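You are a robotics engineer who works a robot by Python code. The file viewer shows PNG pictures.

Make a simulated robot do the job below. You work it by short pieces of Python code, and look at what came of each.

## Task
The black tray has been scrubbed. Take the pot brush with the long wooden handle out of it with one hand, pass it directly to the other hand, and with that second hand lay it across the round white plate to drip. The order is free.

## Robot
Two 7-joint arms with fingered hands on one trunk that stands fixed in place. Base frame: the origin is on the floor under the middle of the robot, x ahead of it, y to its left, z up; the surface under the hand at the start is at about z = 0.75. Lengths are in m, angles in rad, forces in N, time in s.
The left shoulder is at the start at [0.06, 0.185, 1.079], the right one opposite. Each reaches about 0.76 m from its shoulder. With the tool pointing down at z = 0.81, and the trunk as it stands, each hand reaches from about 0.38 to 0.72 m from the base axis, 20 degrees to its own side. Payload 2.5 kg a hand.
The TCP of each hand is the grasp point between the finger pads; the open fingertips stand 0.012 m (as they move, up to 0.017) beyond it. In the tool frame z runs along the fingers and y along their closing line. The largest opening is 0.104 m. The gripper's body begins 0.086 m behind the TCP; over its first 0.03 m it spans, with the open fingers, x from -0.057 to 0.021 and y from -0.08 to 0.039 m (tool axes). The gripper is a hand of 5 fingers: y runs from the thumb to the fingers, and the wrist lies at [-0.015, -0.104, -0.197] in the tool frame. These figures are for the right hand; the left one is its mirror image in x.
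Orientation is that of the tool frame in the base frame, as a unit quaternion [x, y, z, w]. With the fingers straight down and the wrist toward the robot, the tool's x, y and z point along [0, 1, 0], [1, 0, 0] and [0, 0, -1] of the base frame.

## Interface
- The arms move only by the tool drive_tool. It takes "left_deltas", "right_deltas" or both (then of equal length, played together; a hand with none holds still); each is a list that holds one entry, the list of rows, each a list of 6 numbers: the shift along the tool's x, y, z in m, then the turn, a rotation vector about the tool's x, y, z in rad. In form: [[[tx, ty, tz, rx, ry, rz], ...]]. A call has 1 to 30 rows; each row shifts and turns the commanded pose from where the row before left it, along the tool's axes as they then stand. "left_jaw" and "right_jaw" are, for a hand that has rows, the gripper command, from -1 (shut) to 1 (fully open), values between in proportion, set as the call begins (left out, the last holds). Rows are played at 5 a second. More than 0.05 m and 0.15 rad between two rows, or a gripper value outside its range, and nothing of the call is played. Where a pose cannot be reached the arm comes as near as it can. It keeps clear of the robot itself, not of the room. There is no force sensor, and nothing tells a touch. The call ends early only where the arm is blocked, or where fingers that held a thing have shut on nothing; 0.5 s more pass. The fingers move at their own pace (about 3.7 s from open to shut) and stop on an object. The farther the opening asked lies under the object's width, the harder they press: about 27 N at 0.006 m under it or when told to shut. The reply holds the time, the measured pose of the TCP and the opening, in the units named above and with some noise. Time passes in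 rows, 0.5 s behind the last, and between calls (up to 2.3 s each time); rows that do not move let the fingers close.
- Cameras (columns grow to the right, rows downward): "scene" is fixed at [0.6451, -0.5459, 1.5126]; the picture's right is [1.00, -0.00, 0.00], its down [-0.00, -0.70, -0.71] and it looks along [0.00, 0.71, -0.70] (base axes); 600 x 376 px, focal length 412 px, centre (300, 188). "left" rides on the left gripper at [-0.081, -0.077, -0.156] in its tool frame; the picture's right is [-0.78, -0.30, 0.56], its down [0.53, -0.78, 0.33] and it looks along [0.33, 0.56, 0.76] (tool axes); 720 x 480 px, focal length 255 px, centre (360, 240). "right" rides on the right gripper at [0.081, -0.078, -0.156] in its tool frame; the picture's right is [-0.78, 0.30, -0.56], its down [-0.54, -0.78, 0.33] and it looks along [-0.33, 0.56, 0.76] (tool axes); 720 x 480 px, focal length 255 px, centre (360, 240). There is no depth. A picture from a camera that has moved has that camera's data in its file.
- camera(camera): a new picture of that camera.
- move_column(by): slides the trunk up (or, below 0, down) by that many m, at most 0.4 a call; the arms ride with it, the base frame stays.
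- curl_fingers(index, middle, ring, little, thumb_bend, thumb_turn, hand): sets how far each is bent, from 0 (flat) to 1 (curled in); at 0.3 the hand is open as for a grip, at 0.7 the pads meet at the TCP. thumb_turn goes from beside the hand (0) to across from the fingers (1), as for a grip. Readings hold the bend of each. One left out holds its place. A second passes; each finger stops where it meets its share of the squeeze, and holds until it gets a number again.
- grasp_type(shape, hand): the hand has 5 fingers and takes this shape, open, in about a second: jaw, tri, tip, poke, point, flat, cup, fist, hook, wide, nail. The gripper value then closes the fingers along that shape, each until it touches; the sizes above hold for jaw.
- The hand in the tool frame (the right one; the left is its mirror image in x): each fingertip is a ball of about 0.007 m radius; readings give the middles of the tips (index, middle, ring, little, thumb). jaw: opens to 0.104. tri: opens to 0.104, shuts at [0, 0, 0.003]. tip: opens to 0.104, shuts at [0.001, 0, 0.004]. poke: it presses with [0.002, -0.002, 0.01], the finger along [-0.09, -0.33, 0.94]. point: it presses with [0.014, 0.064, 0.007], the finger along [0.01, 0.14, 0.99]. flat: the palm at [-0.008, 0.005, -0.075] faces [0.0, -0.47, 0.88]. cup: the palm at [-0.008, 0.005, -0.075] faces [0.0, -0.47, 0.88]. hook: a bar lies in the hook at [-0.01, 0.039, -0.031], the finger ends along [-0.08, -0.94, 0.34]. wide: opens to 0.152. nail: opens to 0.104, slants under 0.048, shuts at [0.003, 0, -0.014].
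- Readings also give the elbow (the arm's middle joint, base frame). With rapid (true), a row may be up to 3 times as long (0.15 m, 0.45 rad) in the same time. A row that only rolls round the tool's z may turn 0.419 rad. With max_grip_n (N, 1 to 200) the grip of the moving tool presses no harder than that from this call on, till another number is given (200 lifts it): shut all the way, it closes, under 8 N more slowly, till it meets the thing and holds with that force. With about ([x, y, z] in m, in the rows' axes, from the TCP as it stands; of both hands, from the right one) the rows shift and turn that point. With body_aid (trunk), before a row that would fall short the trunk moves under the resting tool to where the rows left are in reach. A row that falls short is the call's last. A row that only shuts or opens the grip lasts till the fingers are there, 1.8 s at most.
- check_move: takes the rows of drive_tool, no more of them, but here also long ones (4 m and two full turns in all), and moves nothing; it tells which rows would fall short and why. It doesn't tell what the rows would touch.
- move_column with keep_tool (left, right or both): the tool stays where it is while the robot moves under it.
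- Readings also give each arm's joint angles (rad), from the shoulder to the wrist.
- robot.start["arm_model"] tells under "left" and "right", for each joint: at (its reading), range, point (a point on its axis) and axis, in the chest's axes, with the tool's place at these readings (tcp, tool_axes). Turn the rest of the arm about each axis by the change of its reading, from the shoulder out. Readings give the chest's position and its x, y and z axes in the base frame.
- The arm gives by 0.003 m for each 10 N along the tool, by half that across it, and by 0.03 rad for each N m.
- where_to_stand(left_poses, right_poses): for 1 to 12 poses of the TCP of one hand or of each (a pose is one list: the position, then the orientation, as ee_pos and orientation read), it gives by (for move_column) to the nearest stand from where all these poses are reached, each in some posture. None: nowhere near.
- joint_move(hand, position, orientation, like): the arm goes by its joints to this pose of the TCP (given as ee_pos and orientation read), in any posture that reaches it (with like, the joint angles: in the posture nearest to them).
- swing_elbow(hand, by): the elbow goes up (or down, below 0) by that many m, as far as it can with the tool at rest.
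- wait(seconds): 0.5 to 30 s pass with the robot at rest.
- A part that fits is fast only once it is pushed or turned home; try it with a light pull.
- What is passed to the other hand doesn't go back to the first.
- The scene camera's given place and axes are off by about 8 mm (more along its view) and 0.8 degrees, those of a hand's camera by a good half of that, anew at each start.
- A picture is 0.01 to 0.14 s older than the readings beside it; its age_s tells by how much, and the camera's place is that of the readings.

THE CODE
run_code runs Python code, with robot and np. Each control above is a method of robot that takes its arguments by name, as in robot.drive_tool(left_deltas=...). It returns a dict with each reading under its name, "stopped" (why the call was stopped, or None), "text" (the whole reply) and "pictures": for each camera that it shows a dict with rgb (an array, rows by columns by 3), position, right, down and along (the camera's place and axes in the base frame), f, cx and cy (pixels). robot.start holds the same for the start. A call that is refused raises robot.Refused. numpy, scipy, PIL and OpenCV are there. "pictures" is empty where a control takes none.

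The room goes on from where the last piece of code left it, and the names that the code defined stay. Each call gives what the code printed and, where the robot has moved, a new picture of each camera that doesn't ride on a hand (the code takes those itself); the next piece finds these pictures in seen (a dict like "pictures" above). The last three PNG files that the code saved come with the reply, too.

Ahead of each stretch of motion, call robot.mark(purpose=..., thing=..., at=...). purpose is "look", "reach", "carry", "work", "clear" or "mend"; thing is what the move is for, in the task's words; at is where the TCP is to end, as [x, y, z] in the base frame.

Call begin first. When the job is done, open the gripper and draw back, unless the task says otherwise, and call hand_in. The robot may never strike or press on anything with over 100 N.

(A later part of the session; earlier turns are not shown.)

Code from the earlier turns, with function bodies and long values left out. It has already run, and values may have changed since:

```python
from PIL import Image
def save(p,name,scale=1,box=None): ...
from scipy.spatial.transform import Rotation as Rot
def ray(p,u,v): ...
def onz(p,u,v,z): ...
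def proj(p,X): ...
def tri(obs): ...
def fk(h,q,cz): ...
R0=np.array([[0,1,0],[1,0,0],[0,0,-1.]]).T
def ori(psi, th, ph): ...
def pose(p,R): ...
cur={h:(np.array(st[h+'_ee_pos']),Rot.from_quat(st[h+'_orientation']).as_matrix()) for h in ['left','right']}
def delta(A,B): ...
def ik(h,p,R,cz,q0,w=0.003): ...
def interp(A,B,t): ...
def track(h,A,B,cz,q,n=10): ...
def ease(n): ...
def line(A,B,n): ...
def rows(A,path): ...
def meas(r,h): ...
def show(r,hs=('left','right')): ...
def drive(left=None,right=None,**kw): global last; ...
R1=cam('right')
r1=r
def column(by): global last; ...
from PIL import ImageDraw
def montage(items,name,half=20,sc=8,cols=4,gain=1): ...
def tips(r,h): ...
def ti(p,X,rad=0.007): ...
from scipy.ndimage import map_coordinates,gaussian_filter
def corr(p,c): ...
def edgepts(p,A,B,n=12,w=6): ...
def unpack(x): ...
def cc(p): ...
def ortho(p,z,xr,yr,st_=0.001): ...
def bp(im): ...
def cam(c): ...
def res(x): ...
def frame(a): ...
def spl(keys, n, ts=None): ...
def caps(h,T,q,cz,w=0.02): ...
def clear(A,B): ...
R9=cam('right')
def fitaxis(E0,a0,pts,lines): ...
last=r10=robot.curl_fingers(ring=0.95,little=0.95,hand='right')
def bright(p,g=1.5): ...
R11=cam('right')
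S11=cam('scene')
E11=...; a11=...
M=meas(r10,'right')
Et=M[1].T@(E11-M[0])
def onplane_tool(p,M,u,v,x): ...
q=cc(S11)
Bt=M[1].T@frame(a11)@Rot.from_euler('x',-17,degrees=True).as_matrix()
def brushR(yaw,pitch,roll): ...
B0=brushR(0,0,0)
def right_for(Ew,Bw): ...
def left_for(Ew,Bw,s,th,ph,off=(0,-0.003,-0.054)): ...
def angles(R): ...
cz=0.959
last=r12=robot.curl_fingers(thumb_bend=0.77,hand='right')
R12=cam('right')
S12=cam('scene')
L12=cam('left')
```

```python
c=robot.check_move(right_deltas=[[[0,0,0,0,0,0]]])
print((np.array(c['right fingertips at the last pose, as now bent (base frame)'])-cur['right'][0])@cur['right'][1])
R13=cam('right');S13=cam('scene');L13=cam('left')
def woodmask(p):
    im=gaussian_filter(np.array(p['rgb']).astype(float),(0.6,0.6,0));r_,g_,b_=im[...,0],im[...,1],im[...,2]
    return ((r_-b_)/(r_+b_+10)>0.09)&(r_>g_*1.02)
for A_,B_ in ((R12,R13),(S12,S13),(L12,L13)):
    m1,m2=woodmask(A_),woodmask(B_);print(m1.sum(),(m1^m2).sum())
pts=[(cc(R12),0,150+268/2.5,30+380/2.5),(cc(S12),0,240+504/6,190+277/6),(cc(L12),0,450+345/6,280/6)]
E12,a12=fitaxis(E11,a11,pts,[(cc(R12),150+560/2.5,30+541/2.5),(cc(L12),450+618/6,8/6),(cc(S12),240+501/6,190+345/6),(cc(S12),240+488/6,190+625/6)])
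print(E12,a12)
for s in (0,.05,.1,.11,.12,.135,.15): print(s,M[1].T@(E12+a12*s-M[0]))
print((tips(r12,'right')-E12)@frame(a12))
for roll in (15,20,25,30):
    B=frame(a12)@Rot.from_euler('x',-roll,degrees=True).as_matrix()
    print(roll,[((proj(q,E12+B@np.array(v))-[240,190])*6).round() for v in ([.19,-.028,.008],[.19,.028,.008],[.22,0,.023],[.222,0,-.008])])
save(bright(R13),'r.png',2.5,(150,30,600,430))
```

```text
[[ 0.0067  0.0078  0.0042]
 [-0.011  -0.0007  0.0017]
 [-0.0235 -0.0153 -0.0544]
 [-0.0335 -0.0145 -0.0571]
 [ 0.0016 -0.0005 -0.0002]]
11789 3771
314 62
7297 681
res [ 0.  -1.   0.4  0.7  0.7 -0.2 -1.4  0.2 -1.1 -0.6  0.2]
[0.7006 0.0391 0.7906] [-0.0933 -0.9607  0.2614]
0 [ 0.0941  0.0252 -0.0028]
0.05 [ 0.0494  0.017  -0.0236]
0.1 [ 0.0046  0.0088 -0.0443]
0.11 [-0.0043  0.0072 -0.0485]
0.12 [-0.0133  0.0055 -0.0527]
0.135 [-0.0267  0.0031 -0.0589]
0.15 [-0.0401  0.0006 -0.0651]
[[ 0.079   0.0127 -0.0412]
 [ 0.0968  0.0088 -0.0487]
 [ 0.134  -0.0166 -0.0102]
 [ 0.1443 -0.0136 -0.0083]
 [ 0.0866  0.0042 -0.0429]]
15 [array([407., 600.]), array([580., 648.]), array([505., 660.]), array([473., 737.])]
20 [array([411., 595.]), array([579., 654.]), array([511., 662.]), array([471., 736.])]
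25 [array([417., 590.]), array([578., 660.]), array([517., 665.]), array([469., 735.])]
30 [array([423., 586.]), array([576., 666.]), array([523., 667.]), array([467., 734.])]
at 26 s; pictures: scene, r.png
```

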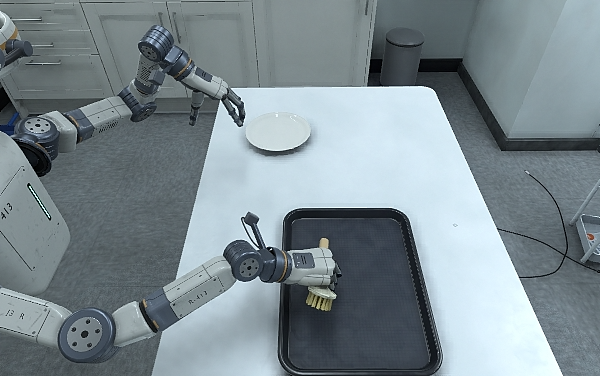

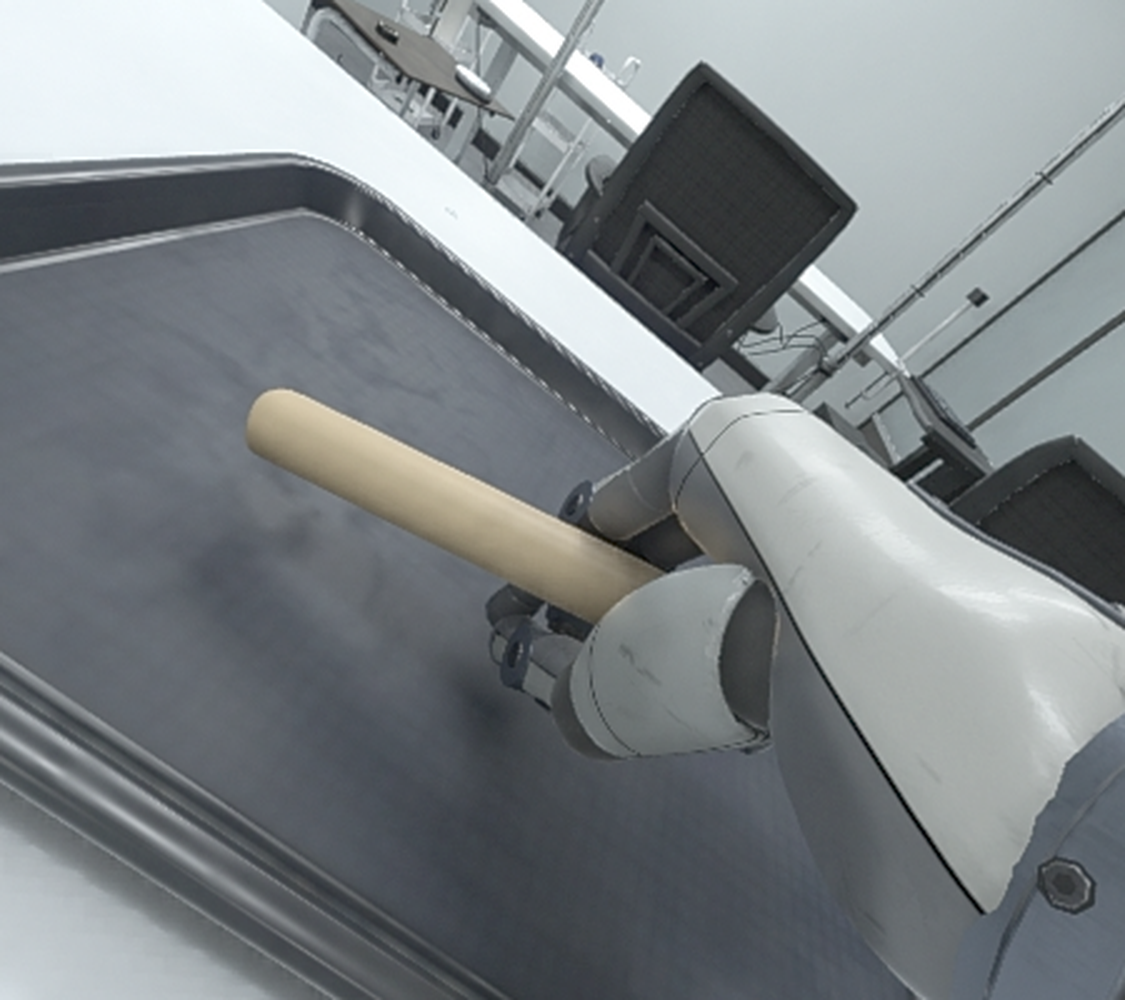

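```python
am=(a11+a12)/2+[0,0,0.03];am/=np.linalg.norm(am)
Em=np.array([0.699,0.039,0.779])
Et=M[1].T@(Em-M[0]);Bt=M[1].T@frame(am)@Rot.from_euler('x',-19,degrees=True).as_matrix()
Bw=brushR(0,8,5);Ew=np.array([0.56,0.12,0.885])-Bw[:,0]*0.052
HR=right_for(Ew,Bw);HL=left_for(Ew,Bw,0.052,0,3)
PL=(HL[0]-HL[1][:,2]*0.095+[0,0.012,0],HL[1])
print(HR[0],angles(HR[1]),PL[0],angles(PL[1]))
k0=[*cur['right'][0],*angles(cur['right'][1])]
k2=[*HR[0],*angles(HR[1])]
k1=[0.675,-0.04,0.825,*(0.8*np.array(k0[3:])+0.2*np.array(k2[3:]))]
pr=spl([k0,k1,k2],15,[0,0.3,1]);pl=line(cur['left'],PL,15)
chk=robot.check_move(right_deltas=[rows(cur['right'],pr)],left_deltas=[rows(cur['left'],pl)])['text'];print(chk)
if 'every row' in chk:
    last=robot.curl_fingers(ring=1.0,little=1.0,hand='right');show(last,['right'])
    robot.mark(purpose='carry',thing='pot brush',at=list(map(float,HR[0])))
    r14=drive(right=pr,left=pl,left_jaw=2*0.07/0.104-1)
    R14=cam('right');S14=cam('scene');L14=cam('left')
    save(R14,'r.png',2);save(S14,'s.png',4,(100,50,400,300));save(L14,'l.png',2)
```

```text
[0.5739 0.0793 0.8561] [ 21.4  35.3 -10.1] [0.5666 0.1398 0.9248] [ 0.3 -5.  11. ]
every row is in reach
left fingertips at the last pose, as now bent (base frame): [[0.623, 0.133, 0.919], [0.624, 0.149, 0.914], [0.626, 0.167, 0.915], [0.624, 0.185, 0.931], [0.507, 0.141, 0.929]]
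right fingertips at the last pose, as now bent (base frame): [[0.58, 0.088, 0.859], [0.578, 0.07, 0.852], [0.544, 0.036, 0.887], [0.547, 0.026, 0.888], [0.573, 0.08, 0.856]]
t 26.9 stopped None chest [0.0001, -0.0007, 0.9592]
right [ 0.6974 -0.0564  0.7717] err [-0.0004  0.     -0.0001] [-0.0004 -0.0008 -0.0011] w 0.0 bend [0.7, 0.72, 1.0, 0.99, 0.72, 1.0] q [1.312, 0.291, -1.161, 0.949, 0.791, -0.768, 0.569] elbow [0.3174, -0.2417, 0.899]
  tips [[0.0059, 0.0081, 0.0036], [-0.0113, -0.0012, 0.0016], [-0.0248, -0.0097, -0.0629], [-0.0374, -0.0071, -0.0652], [0.0011, -0.0015, -0.0005]]
t 30.4 stopped None chest [0.0001, -0.0007, 0.9594]
left [0.5661 0.1394 0.9256] err [-0.0005 -0.0004  0.0008] [-0.002   0.0022  0.0034] w 0.0716 bend [0.43, 0.43, 0.43, 0.43, 0.42, 0.99] q [1.518, 0.49, -0.785, 1.279, 1.045, -1.712, 0.621] elbow [0.3041, 0.3008, 0.9614]
  tips [[-0.0068, 0.0417, 0.0035], [0.0113, 0.0417, 0.0037], [0.0268, 0.0432, -0.0001], [0.0421, 0.0441, -0.0127], [0.0002, -0.0426, 0.0031]]
right [0.5727 0.0802 0.8563] err [-0.0012  0.0009  0.0002] [ 0.0001 -0.0032  0.0009] w 0.0 bend [0.7, 0.72, 1.0, 0.99, 0.72, 1.0] q [1.176, 0.307, -1.114, 1.717, 0.276, -1.052, 1.105] elbow [0.3103, -0.2505, 0.8686]
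  tips [[0.0059, 0.0081, 0.0036], [-0.0113, -0.0012, 0.0016], [-0.0248, -0.0097, -0.0629], [-0.038, -0.0082, -0.0657], [0.0011, -0.0015, -0.0005]]
at 30 s; pictures: scene, r.png, s.png, l.png
```

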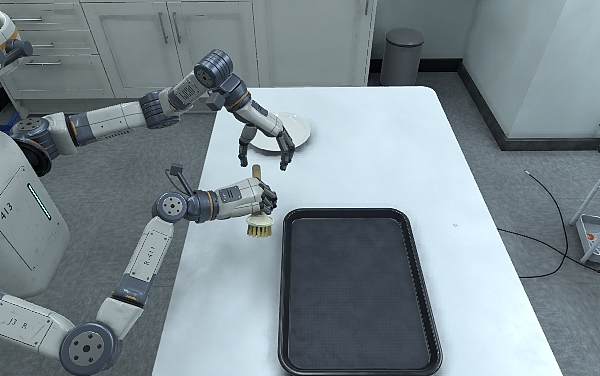

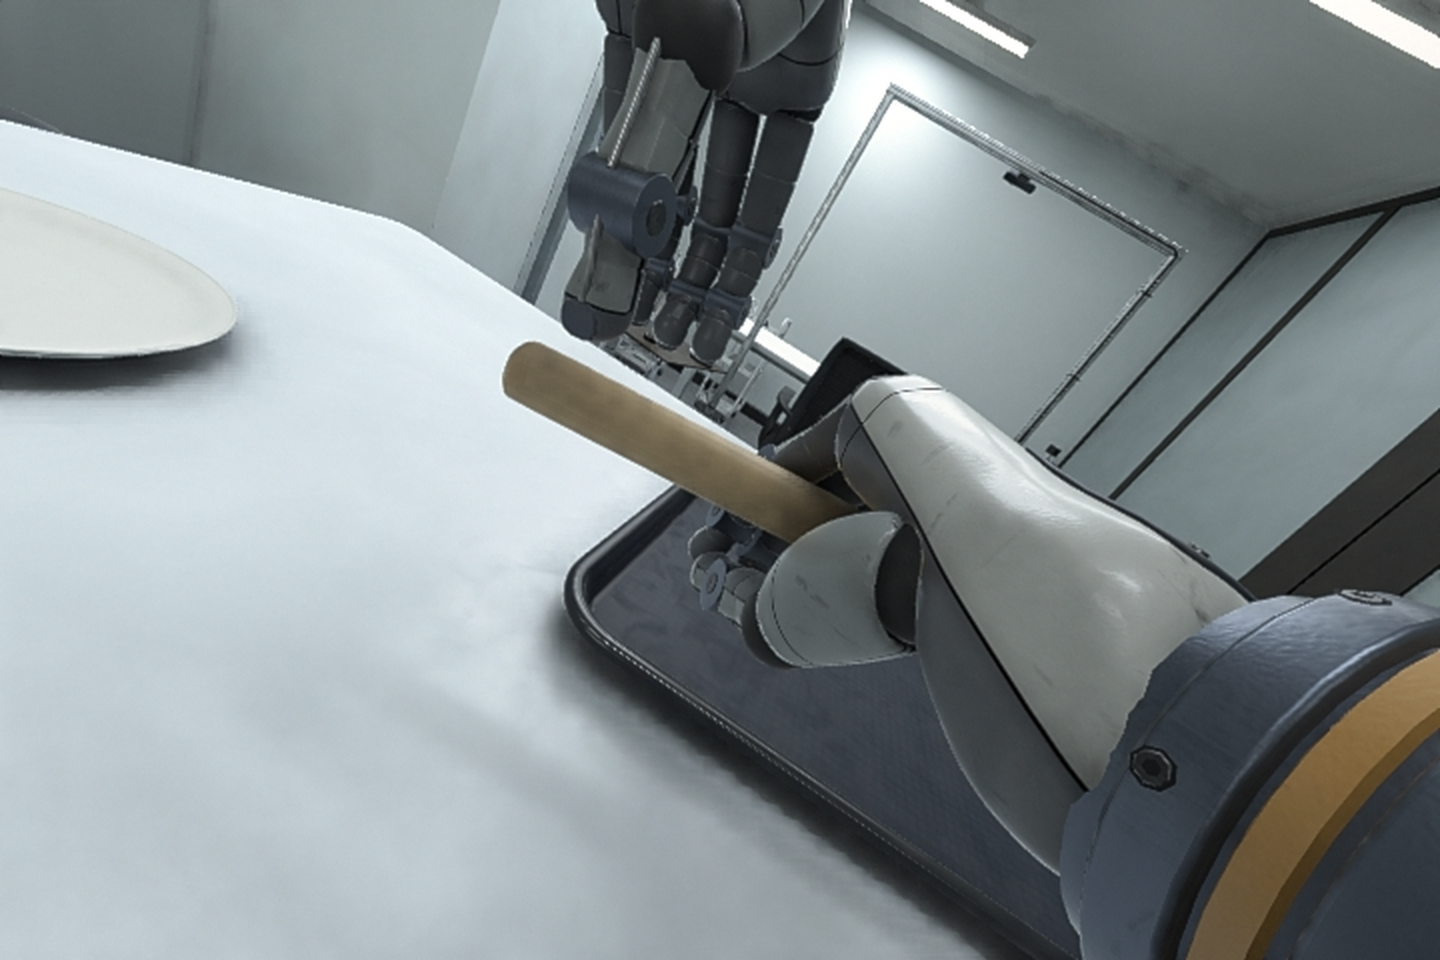

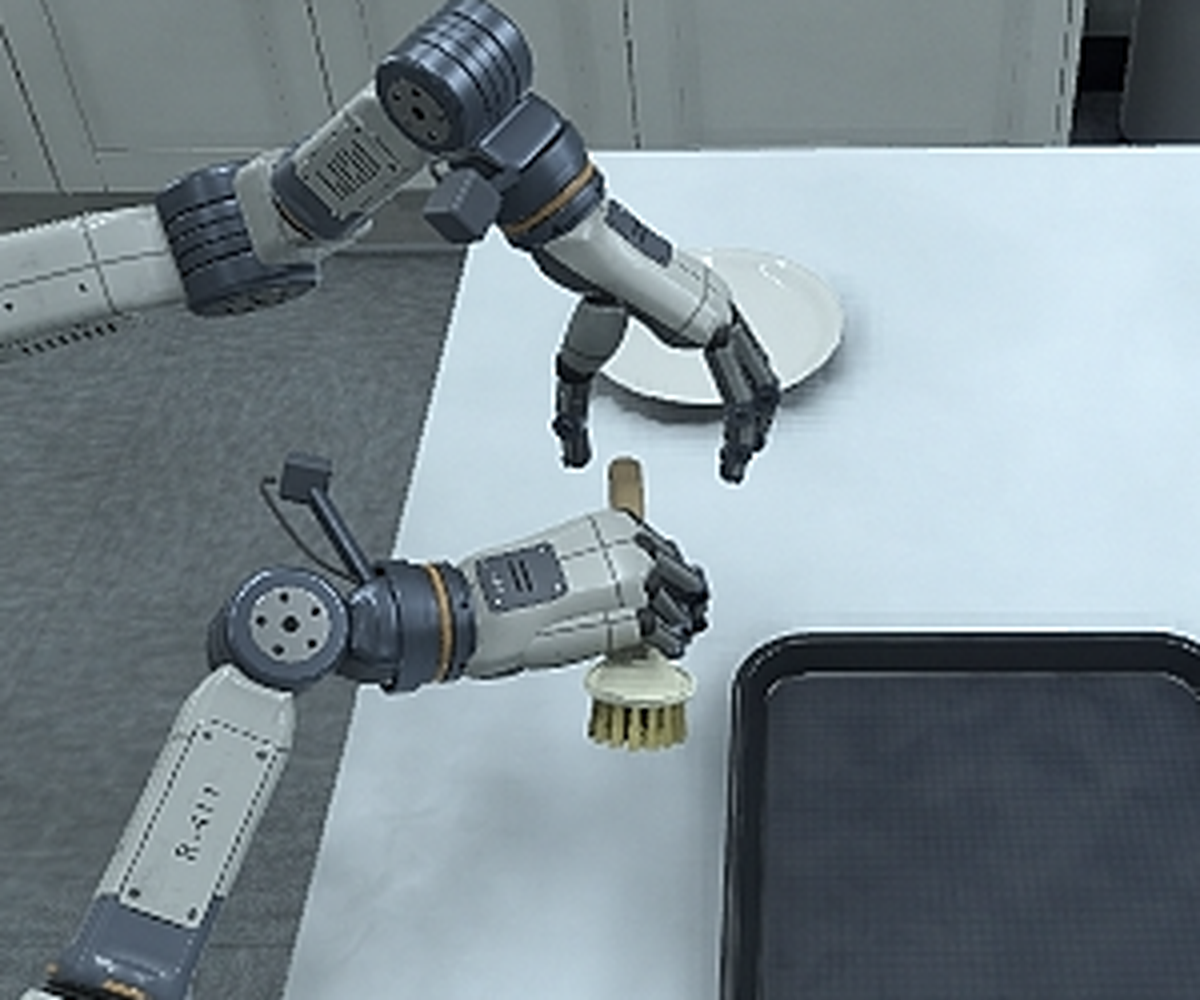

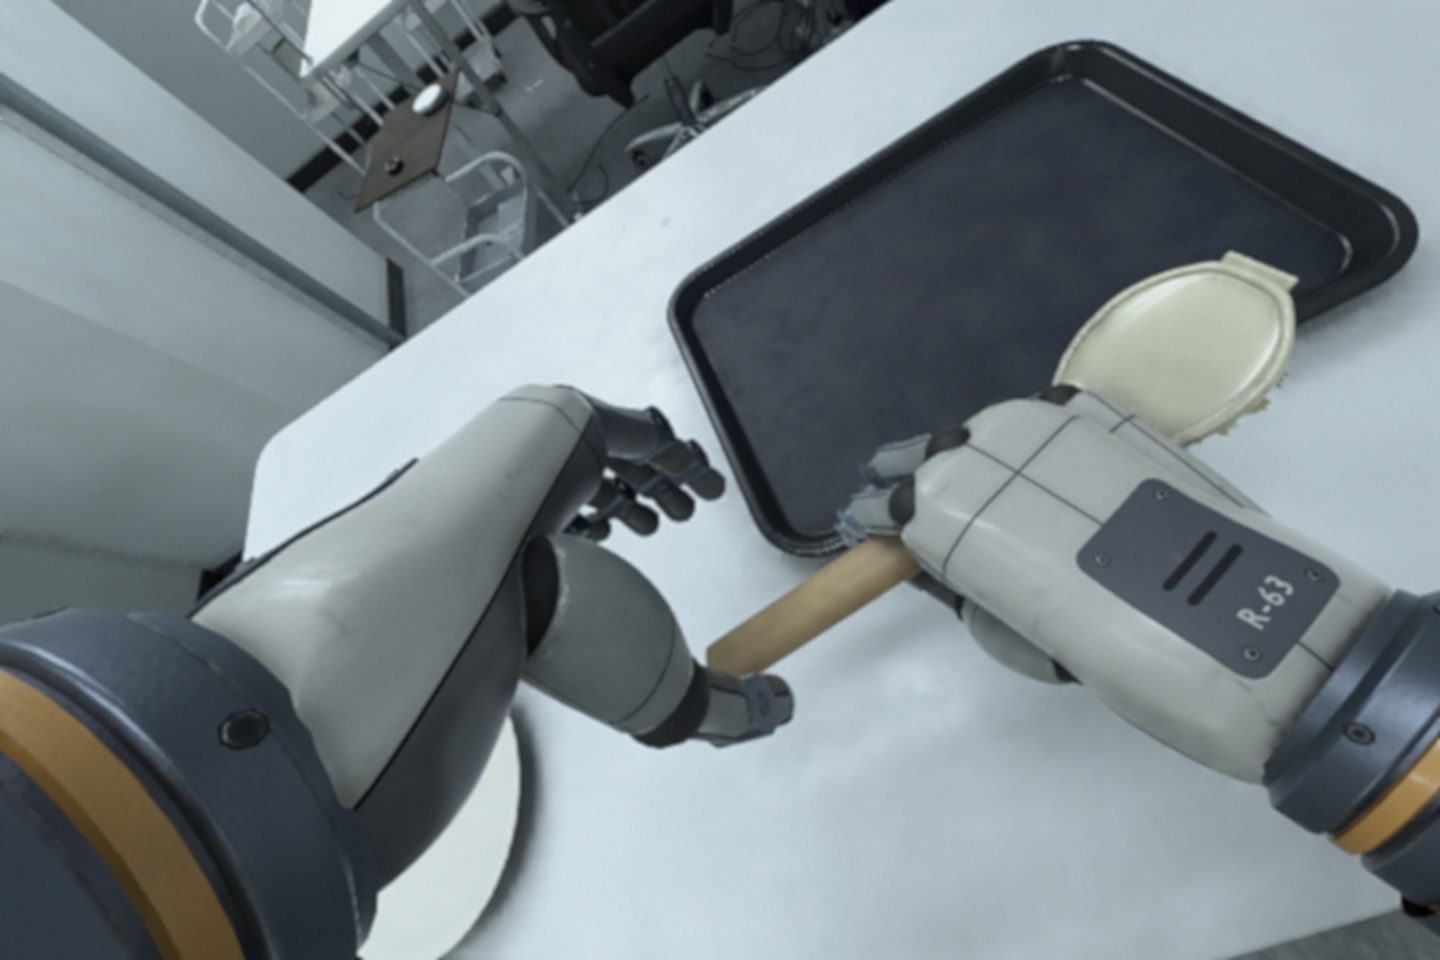

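```python
R15=cam('right');S15=cam('scene');L15=cam('left')
for A_,B_,bx in ((R14,R15,(240,160,440,290)),(L14,L15,(340,250,470,350))):
    f=lambda p:woodmask(p)[bx[1]:bx[3],bx[0]:bx[2]]
    print(f(A_).sum(),(f(A_)^f(B_)).sum())
pts=[(cc(R15),0,260.5,184.7),(cc(S15),0,100+625/4,50+468/4),(cc(L15),0,358.5,333)]
E15,a15=fitaxis(Ew,Bw[:,0],pts,[(cc(R15),375,243.3),(cc(L15),437,284.5),(cc(S15),100+627/4,50+510/4),(cc(S15),100+638/4,50+680/4)])
print(E15,a15,'planned',Ew,Bw[:,0])
MR=meas(r14,'right');ML=meas(r14,'left')
for s in (0,.05,.1,.11,.12,.135,.15): print(s,MR[1].T@(E15+a15*s-MR[0]))
print((tips(r14,'right')-E15)@frame(a15))
print('scraper',(tri([(cc(L15),630.5,132.5),(cc(S15),100+642/4,50+698/4)])[0]-E15)@frame(a15))
def overlay(p,E_,a_,box,sc,name,extra=(),g=1.3):
    q=cc(p);im=Image.fromarray(bright(p,g)['rgb'].astype(np.uint8)).crop(box);im=im.resize((int(im.width*sc),int(im.height*sc)),Image.LANCZOS);d=ImageDraw.Draw(im)
    B=frame(a_);t=np.linspace(0,2*np.pi,30)
    for s in (0.003,0.04,0.08,0.12):
        X=E_+a_*s+0.0098*(np.cos(t)[:,None]*B[:,1]+np.sin(t)[:,None]*B[:,2]);d.line([tuple(x) for x in (proj(q,X)-box[:2])*sc],fill='red')
    for X in extra:
        _,uu,vv,rr=ti(q,X);uu=(uu-box[0])*sc;vv=(vv-box[1])*sc;rr*=sc;d.ellipse([uu-rr,vv-rr,uu+rr,vv+rr],outline='cyan')
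    im.save(name)
ex=list(tips(r14,'left'))+list(tips(r14,'right'))
overlay(R15,E15,a15,(230,100,480,320),4.5,'r.png',ex);overlay(L15,E15,a15,(290,180,540,390),4.5,'l.png',ex);overlay(S15,E15,a15,(210,130,320,250),8,'s.png',ex)
```

```text
5143 150
2558 25
res [-0.  -0.5 -0.7  0.4  0.5  1.2 -0.1  0.2 -0.9 -0.3  0.9]
[0.5465 0.1627 0.8924] [ 0.0958 -0.9929  0.0712] planned [0.56   0.1715 0.8778] [ 0.     -0.9903  0.1392]
0 [ 0.0914  0.0164 -0.0136]
0.05 [ 0.0447  0.0122 -0.0311]
0.1 [-0.0019  0.0079 -0.0486]
0.11 [-0.0113  0.0071 -0.0521]
0.12 [-0.0206  0.0063 -0.0556]
0.135 [-0.0346  0.005  -0.0608]
0.15 [-0.0486  0.0037 -0.066 ]
[[ 0.0744  0.025  -0.0388]
 [ 0.092   0.021  -0.0467]
 [ 0.1278 -0.0156 -0.0045]
 [ 0.141  -0.0124 -0.0046]
 [ 0.0812  0.0164 -0.0423]]
scraper [0.2131 0.0052 0.0275]
at 30 s; pictures: r.png, l.png, s.png
```

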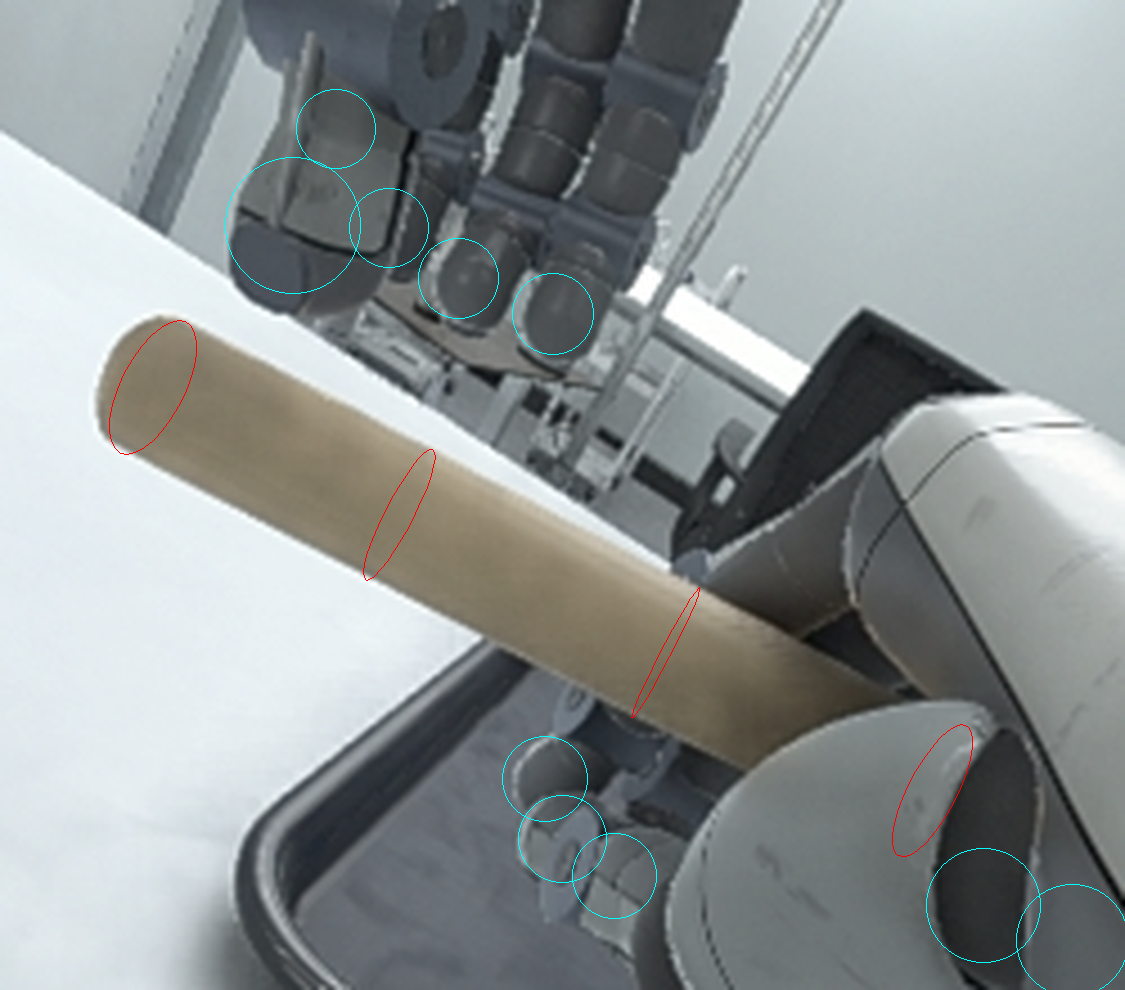

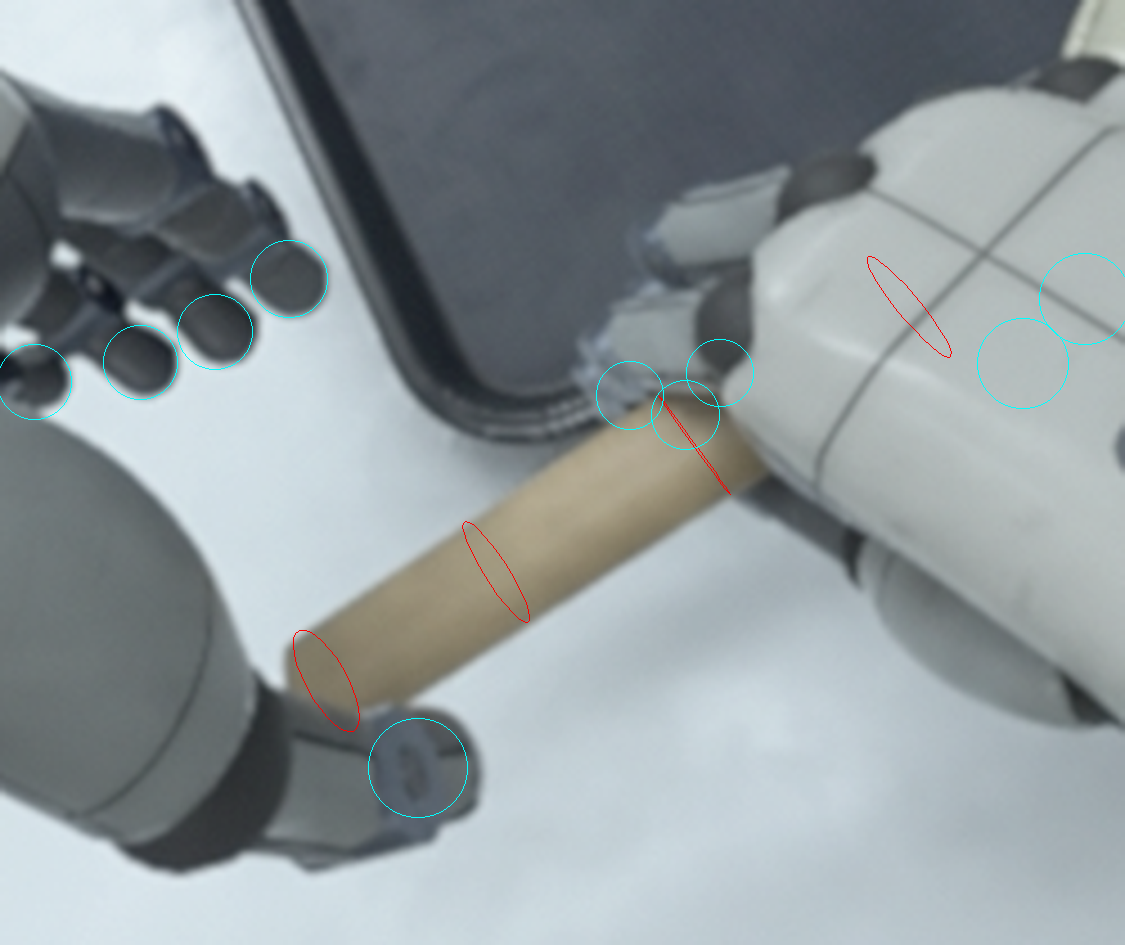

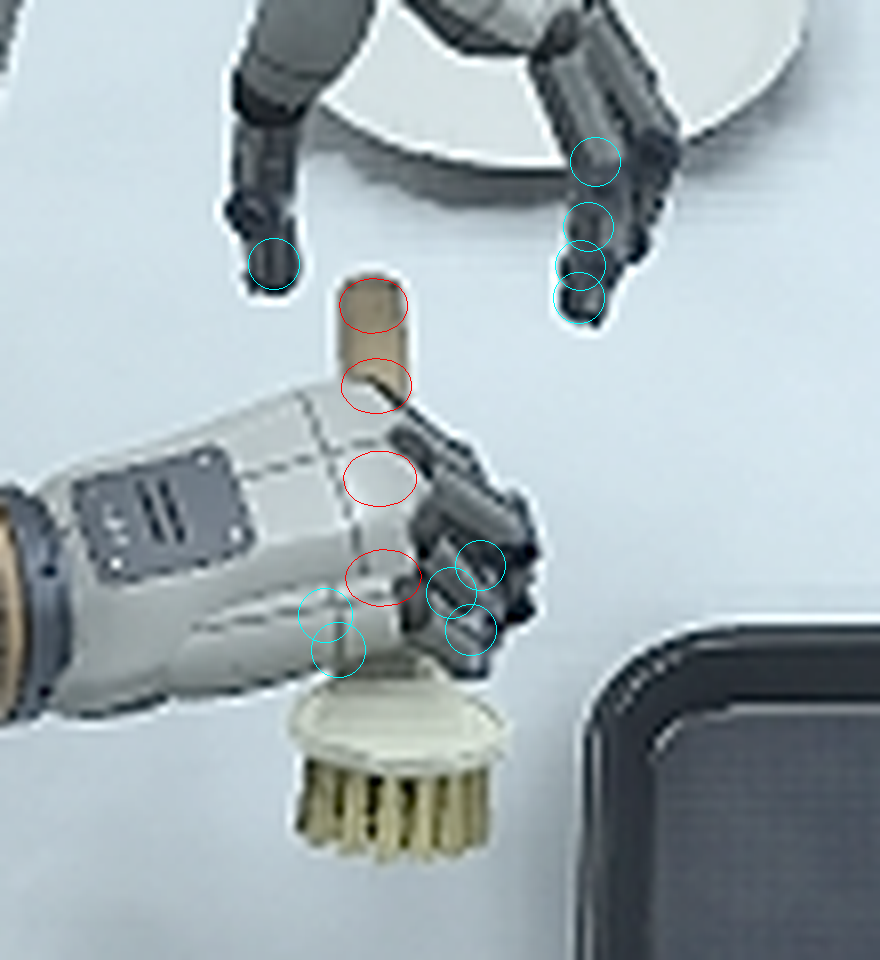

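```python
B15=frame(a15)@Rot.from_euler('x',-6,degrees=True).as_matrix()
for thL in (0,-4,-8):
    HL=left_for(E15,B15,0.0475,thL,0,off=(0,0.003,-0.055))
    qL,e2=track('left',cur['left'],HL,0.9594,r14['left_joint angles'],5)
    print(thL,HL[0],angles(HL[1]),qL.round(2),e2);print('   ',clear(caps('right',MR,r14['right_joint angles'],0.9594,0.0),caps('left',HL,qL,0.9594,0.07))[:16])
HL=left_for(E15,B15,0.0475,-3,0,off=(0,0.003,-0.055))
k0=[*cur['left'][0],*angles(cur['left'][1])];k2=[*HL[0],*angles(HL[1])]
k1=[*(HL[0]-HL[1][:,2]*0.045-a15*0.006),*(0.3*np.array(k0[3:])+0.7*np.array(k2[3:]))]
pl=spl([k0,k1,k2],10)
print(robot.check_move(left_deltas=[rows(cur['left'],pl)])['text'])
for T in pl: print(T[1].T@(E15+a15*0.0475-T[0]))
```

```text
0 [0.5427 0.1109 0.8416] [ 5.5 -6.   4.1] [ 1.35  0.49 -0.9   1.53  0.9  -1.73  0.87] 7.436768523862634e-06
    [(0.002, 'ix1', 'palm1'), (0.004, 'ix1', 'ix1'), (0.004, 'ix2', 'palm1'), (0.006, 'ix2', 'ix1'), (0.011, 'palm1', 'palm1'), (0.012, 'ix2', 'ix2'), (0.017, 'palm1', 'th1'), (0.018, 'th1', 'th1'), (0.018, 'th2', 'ix2'), (0.023, 'ix1', 'th1'), (0.023, 'palm1', 'ix1'), (0.024, 'th1', 'th2'), (0.028, 'th2', 'ix1'), (0.03, 'th2', 'th1'), (0.03, 'wr', 'cam'), (0.032, 'cam', 'hous')]
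-4 [0.539  0.1106 0.8423] [  5.5 -10.    4.1] [ 1.37  0.46 -0.9   1.46  0.95 -1.76  0.84] 5.92973549780231e-06
    [(0.002, 'ix1', 'palm1'), (0.004, 'ix1', 'ix1'), (0.004, 'ix2', 'palm1'), (0.006, 'ix2', 'ix1'), (0.01, 'ix2', 'ix2'), (0.011, 'palm1', 'palm1'), (0.017, 'palm1', 'th1'), (0.017, 'th2', 'ix2'), (0.018, 'th1', 'th1'), (0.022, 'ix1', 'th1'), (0.023, 'palm1', 'ix1'), (0.024, 'th1', 'th2'), (0.026, 'th2', 'ix1'), (0.032, 'th2', 'th1'), (0.033, 'ix1', 'ix2'), (0.034, 'th2', 'th2')]
-8 [0.5353 0.1103 0.8433] [  5.5 -14.    4.1] [ 1.4   0.44 -0.9   1.39  0.99 -1.8   0.81] 4.4084841229195136e-06
    [(0.001, 'ix1', 'palm1'), (0.003, 'ix1', 'ix1'), (0.003, 'ix2', 'palm1'), (0.005, 'ix2', 'ix1'), (0.009, 'ix2', 'ix2'), (0.011, 'palm1', 'palm1'), (0.015, 'th2', 'ix2'), (0.016, 'palm1', 'th1'), (0.019, 'th1', 'th1'), (0.021, 'ix1', 'th1'), (0.023, 'th2', 'ix1'), (0.024, 'palm1', 'ix1'), (0.025, 'th1', 'th2'), (0.034, 'ix1', 'ix2'), (0.034, 'th2', 'th1'), (0.035, 'th2', 'th2')]
every row is in reach
left fingertips at the last pose, as now bent (base frame): [[0.581, 0.108, 0.833], [0.579, 0.125, 0.832], [0.579, 0.141, 0.834], [0.581, 0.158, 0.846], [0.497, 0.107, 0.847]]
[-0.0168 -0.0105  0.0303]
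[-0.0146 -0.0068  0.0231]
[-0.0117 -0.0026  0.0134]
[-0.0088  0.0012  0.0022]
[-0.0062  0.0034 -0.0097]
[-0.0041  0.0043 -0.0218]
[-0.0022  0.0046 -0.0332]
[-0.001   0.0043 -0.0432]
[-0.0003  0.0036 -0.0508]
[-0.     0.003 -0.055]
at 30 s; pictures: scene
```

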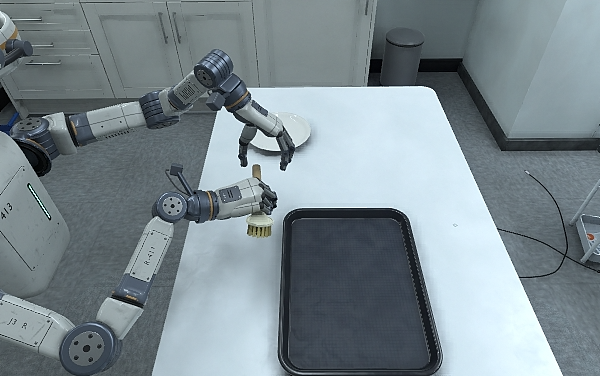

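```python
robot.mark(purpose='reach',thing='pot brush',at=list(map(float,HL[0])))
r16=drive(left=pl);show(r16,['right'])
R16=cam('right');S16=cam('scene');L16=cam('left')
ex=list(tips(r16,'left'))
overlay(R16,E15,a15,(150,80,480,400),3.3,'r.png',ex);overlay(L16,E15,a15,(180,150,500,450),3.5,'l.png',ex);overlay(S16,E15,a15,(150,70,320,250),6,'s.png',ex)
print((tips(r16,'left')-E15)@frame(a15))
```

```text
t 33.0 stopped None chest [0.0001, -0.0007, 0.9594]
left [0.5395 0.1111 0.8422] err [-0.0004  0.0005  0.0001] [-0.0006 -0.0007 -0.0032] w 0.0716 bend [0.43, 0.43, 0.43, 0.43, 0.42, 0.99] q [1.361, 0.469, -0.89, 1.482, 0.93, -1.763, 0.85] elbow [0.3046, 0.2942, 0.9183]
  tips [[-0.0068, 0.0417, 0.0035], [0.0113, 0.0417, 0.0037], [0.0268, 0.0432, -0.0001], [0.0421, 0.0441, -0.0127], [0.0002, -0.0426, 0.0031]]
t 33.0 stopped None chest [0.0001, -0.0007, 0.9594]
right [0.5729 0.0799 0.8562] err [-0.001   0.0006  0.0001] [ 0.0001 -0.0032  0.0009] w 0.0 bend [0.7, 0.72, 1.0, 0.97, 0.72, 1.0] q [1.176, 0.307, -1.114, 1.717, 0.278, -1.052, 1.103] elbow [0.3103, -0.2505, 0.8686]
  tips [[0.0059, 0.0081, 0.0036], [-0.0113, -0.0012, 0.0016], [-0.0248, -0.0098, -0.0626], [-0.0358, -0.0093, -0.0633], [0.0011, -0.0015, -0.0005]]
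[[ 0.0537  0.0287 -0.0637]
 [ 0.0356  0.0287 -0.0639]
 [ 0.0201  0.0307 -0.0603]
 [ 0.0048  0.0335 -0.048 ]
 [ 0.0469 -0.0545 -0.0501]]
at 33 s; pictures: scene, r.png, l.png, s.png
```

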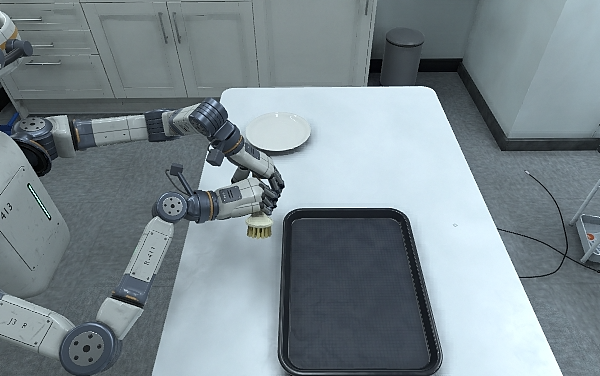

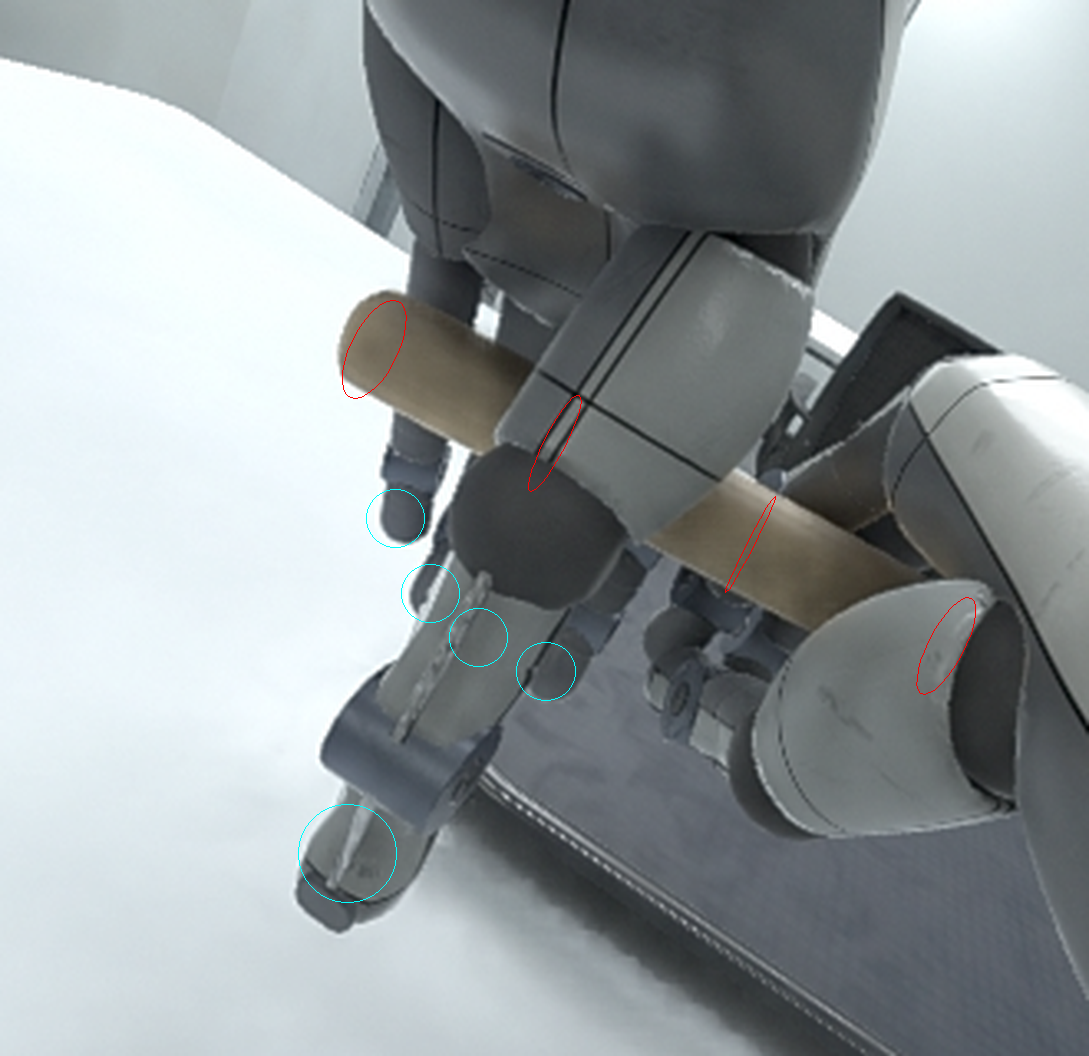

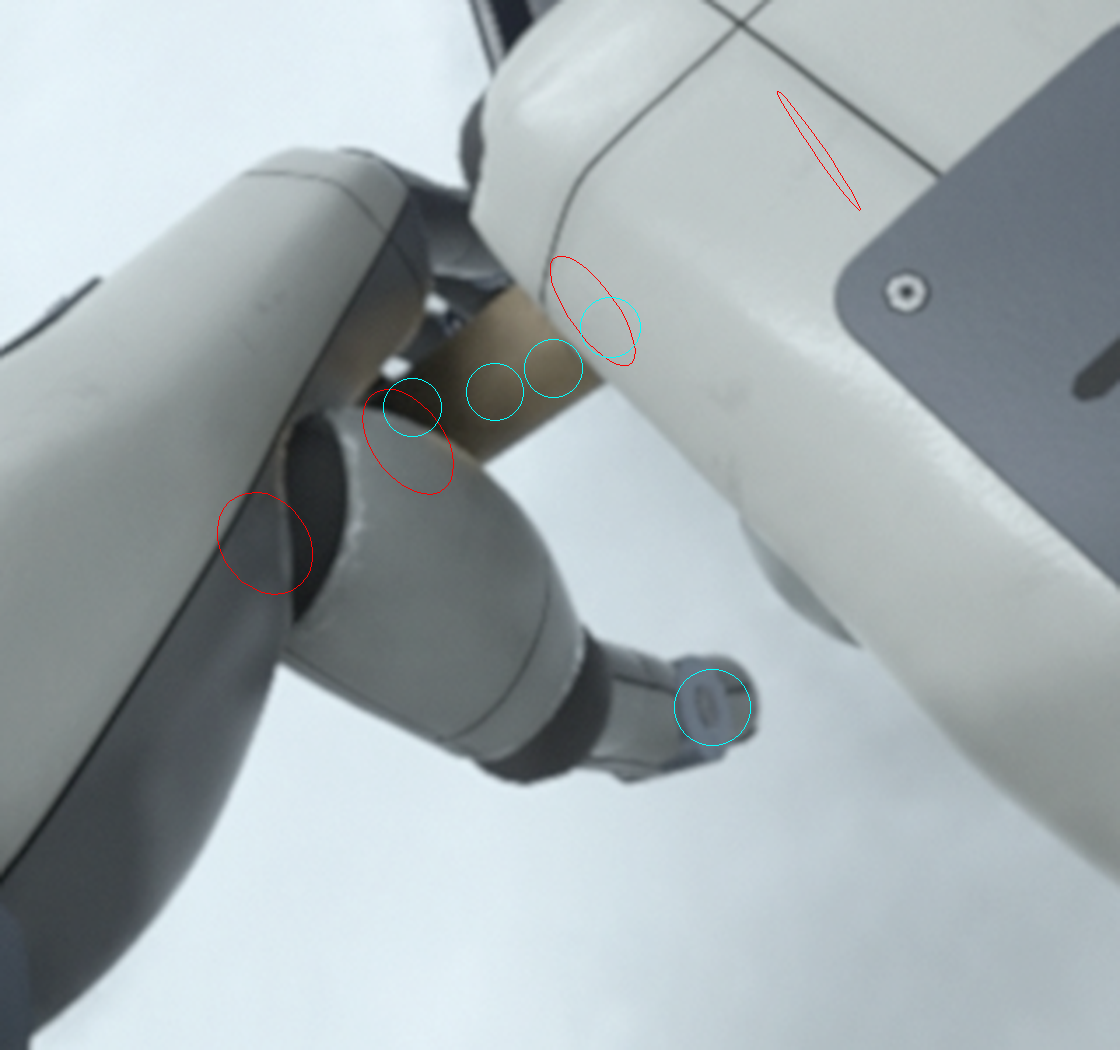

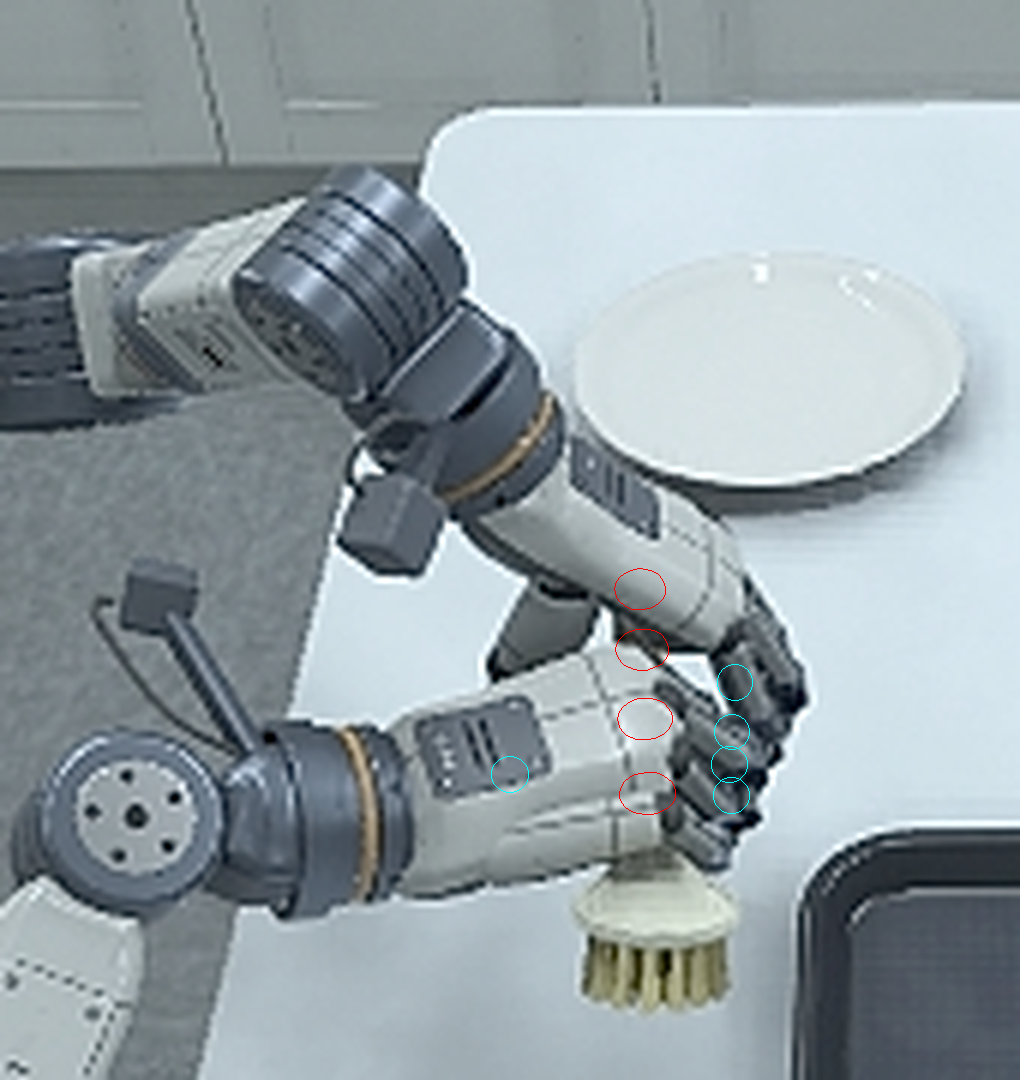

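```python
last=robot.curl_fingers(index=1.0,middle=1.0,ring=1.0,little=1.0,hand='left');show(last,['left'])
last=r17=robot.wait(seconds=4.2);show(last)
R17=cam('right');S17=cam('scene');L17=cam('left')
ex=list(tips(r17,'left'))
overlay(R17,E15,a15,(150,80,480,400),3.3,'r.png',ex);overlay(L17,E15,a15,(180,150,500,450),3.5,'l.png',ex);overlay(S17,E15,a15,(150,70,320,250),6,'s.png',ex)
print((tips(r17,'left')-E15)@frame(a15))
```

```text
t 34.7 stopped None chest [0.0001, -0.0007, 0.9594]
left [0.5395 0.111  0.8423] err [-0.0004  0.0004  0.0002] [-0.0006 -0.0007 -0.0032] w 0.0223 bend [0.78, 0.79, 0.77, 0.74, 0.48, 0.99] q [1.361, 0.468, -0.89, 1.482, 0.929, -1.763, 0.85] elbow [0.3046, 0.2942, 0.9183]
  tips [[-0.0051, -0.009, -0.0094], [0.0104, -0.0065, -0.0154], [0.0258, -0.0059, -0.0148], [0.0382, -0.0011, -0.0149], [0.0002, -0.0426, 0.0031]]
t 38.9 stopped None chest [0.0001, -0.0007, 0.9594]
left [0.5389 0.1107 0.8422] err [-0.001   0.0001  0.0001] [-0.0019  0.0041  0.0049] w 0.051 bend [0.97, 0.97, 0.99, 0.92, 0.36, 1.0] q [1.356, 0.473, -0.892, 1.494, 0.927, -1.759, 0.848] elbow [0.3034, 0.2955, 0.9205]
  tips [[-0.0058, -0.0102, -0.0539], [0.0094, -0.005, -0.0538], [0.0266, -0.0109, -0.0609], [0.0322, -0.0188, -0.0513], [0.0002, -0.0426, 0.0031]]
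right [0.5759 0.0794 0.857 ] err [0.002  0.0001 0.0009] [ 0.0041 -0.0053  0.0053] w 0.0 bend [0.69, 0.72, 1.0, 0.98, 0.72, 1.0] q [1.182, 0.307, -1.112, 1.71, 0.29, -1.052, 1.098] elbow [0.3077, -0.2475, 0.8669]
  tips [[0.0059, 0.0081, 0.0036], [-0.0113, -0.0012, 0.0016], [-0.024, -0.0093, -0.0619], [-0.0351, -0.0102, -0.0639], [0.0011, -0.0015, -0.0005]]
[[ 0.0533 -0.0143  0.0011]
 [ 0.0381 -0.0091  0.0002]
 [ 0.0209 -0.0138  0.0082]
 [ 0.0153 -0.023  -0.    ]
 [ 0.0469 -0.0551 -0.0502]]
at 39 s; pictures: scene, r.png, l.png, s.png
```

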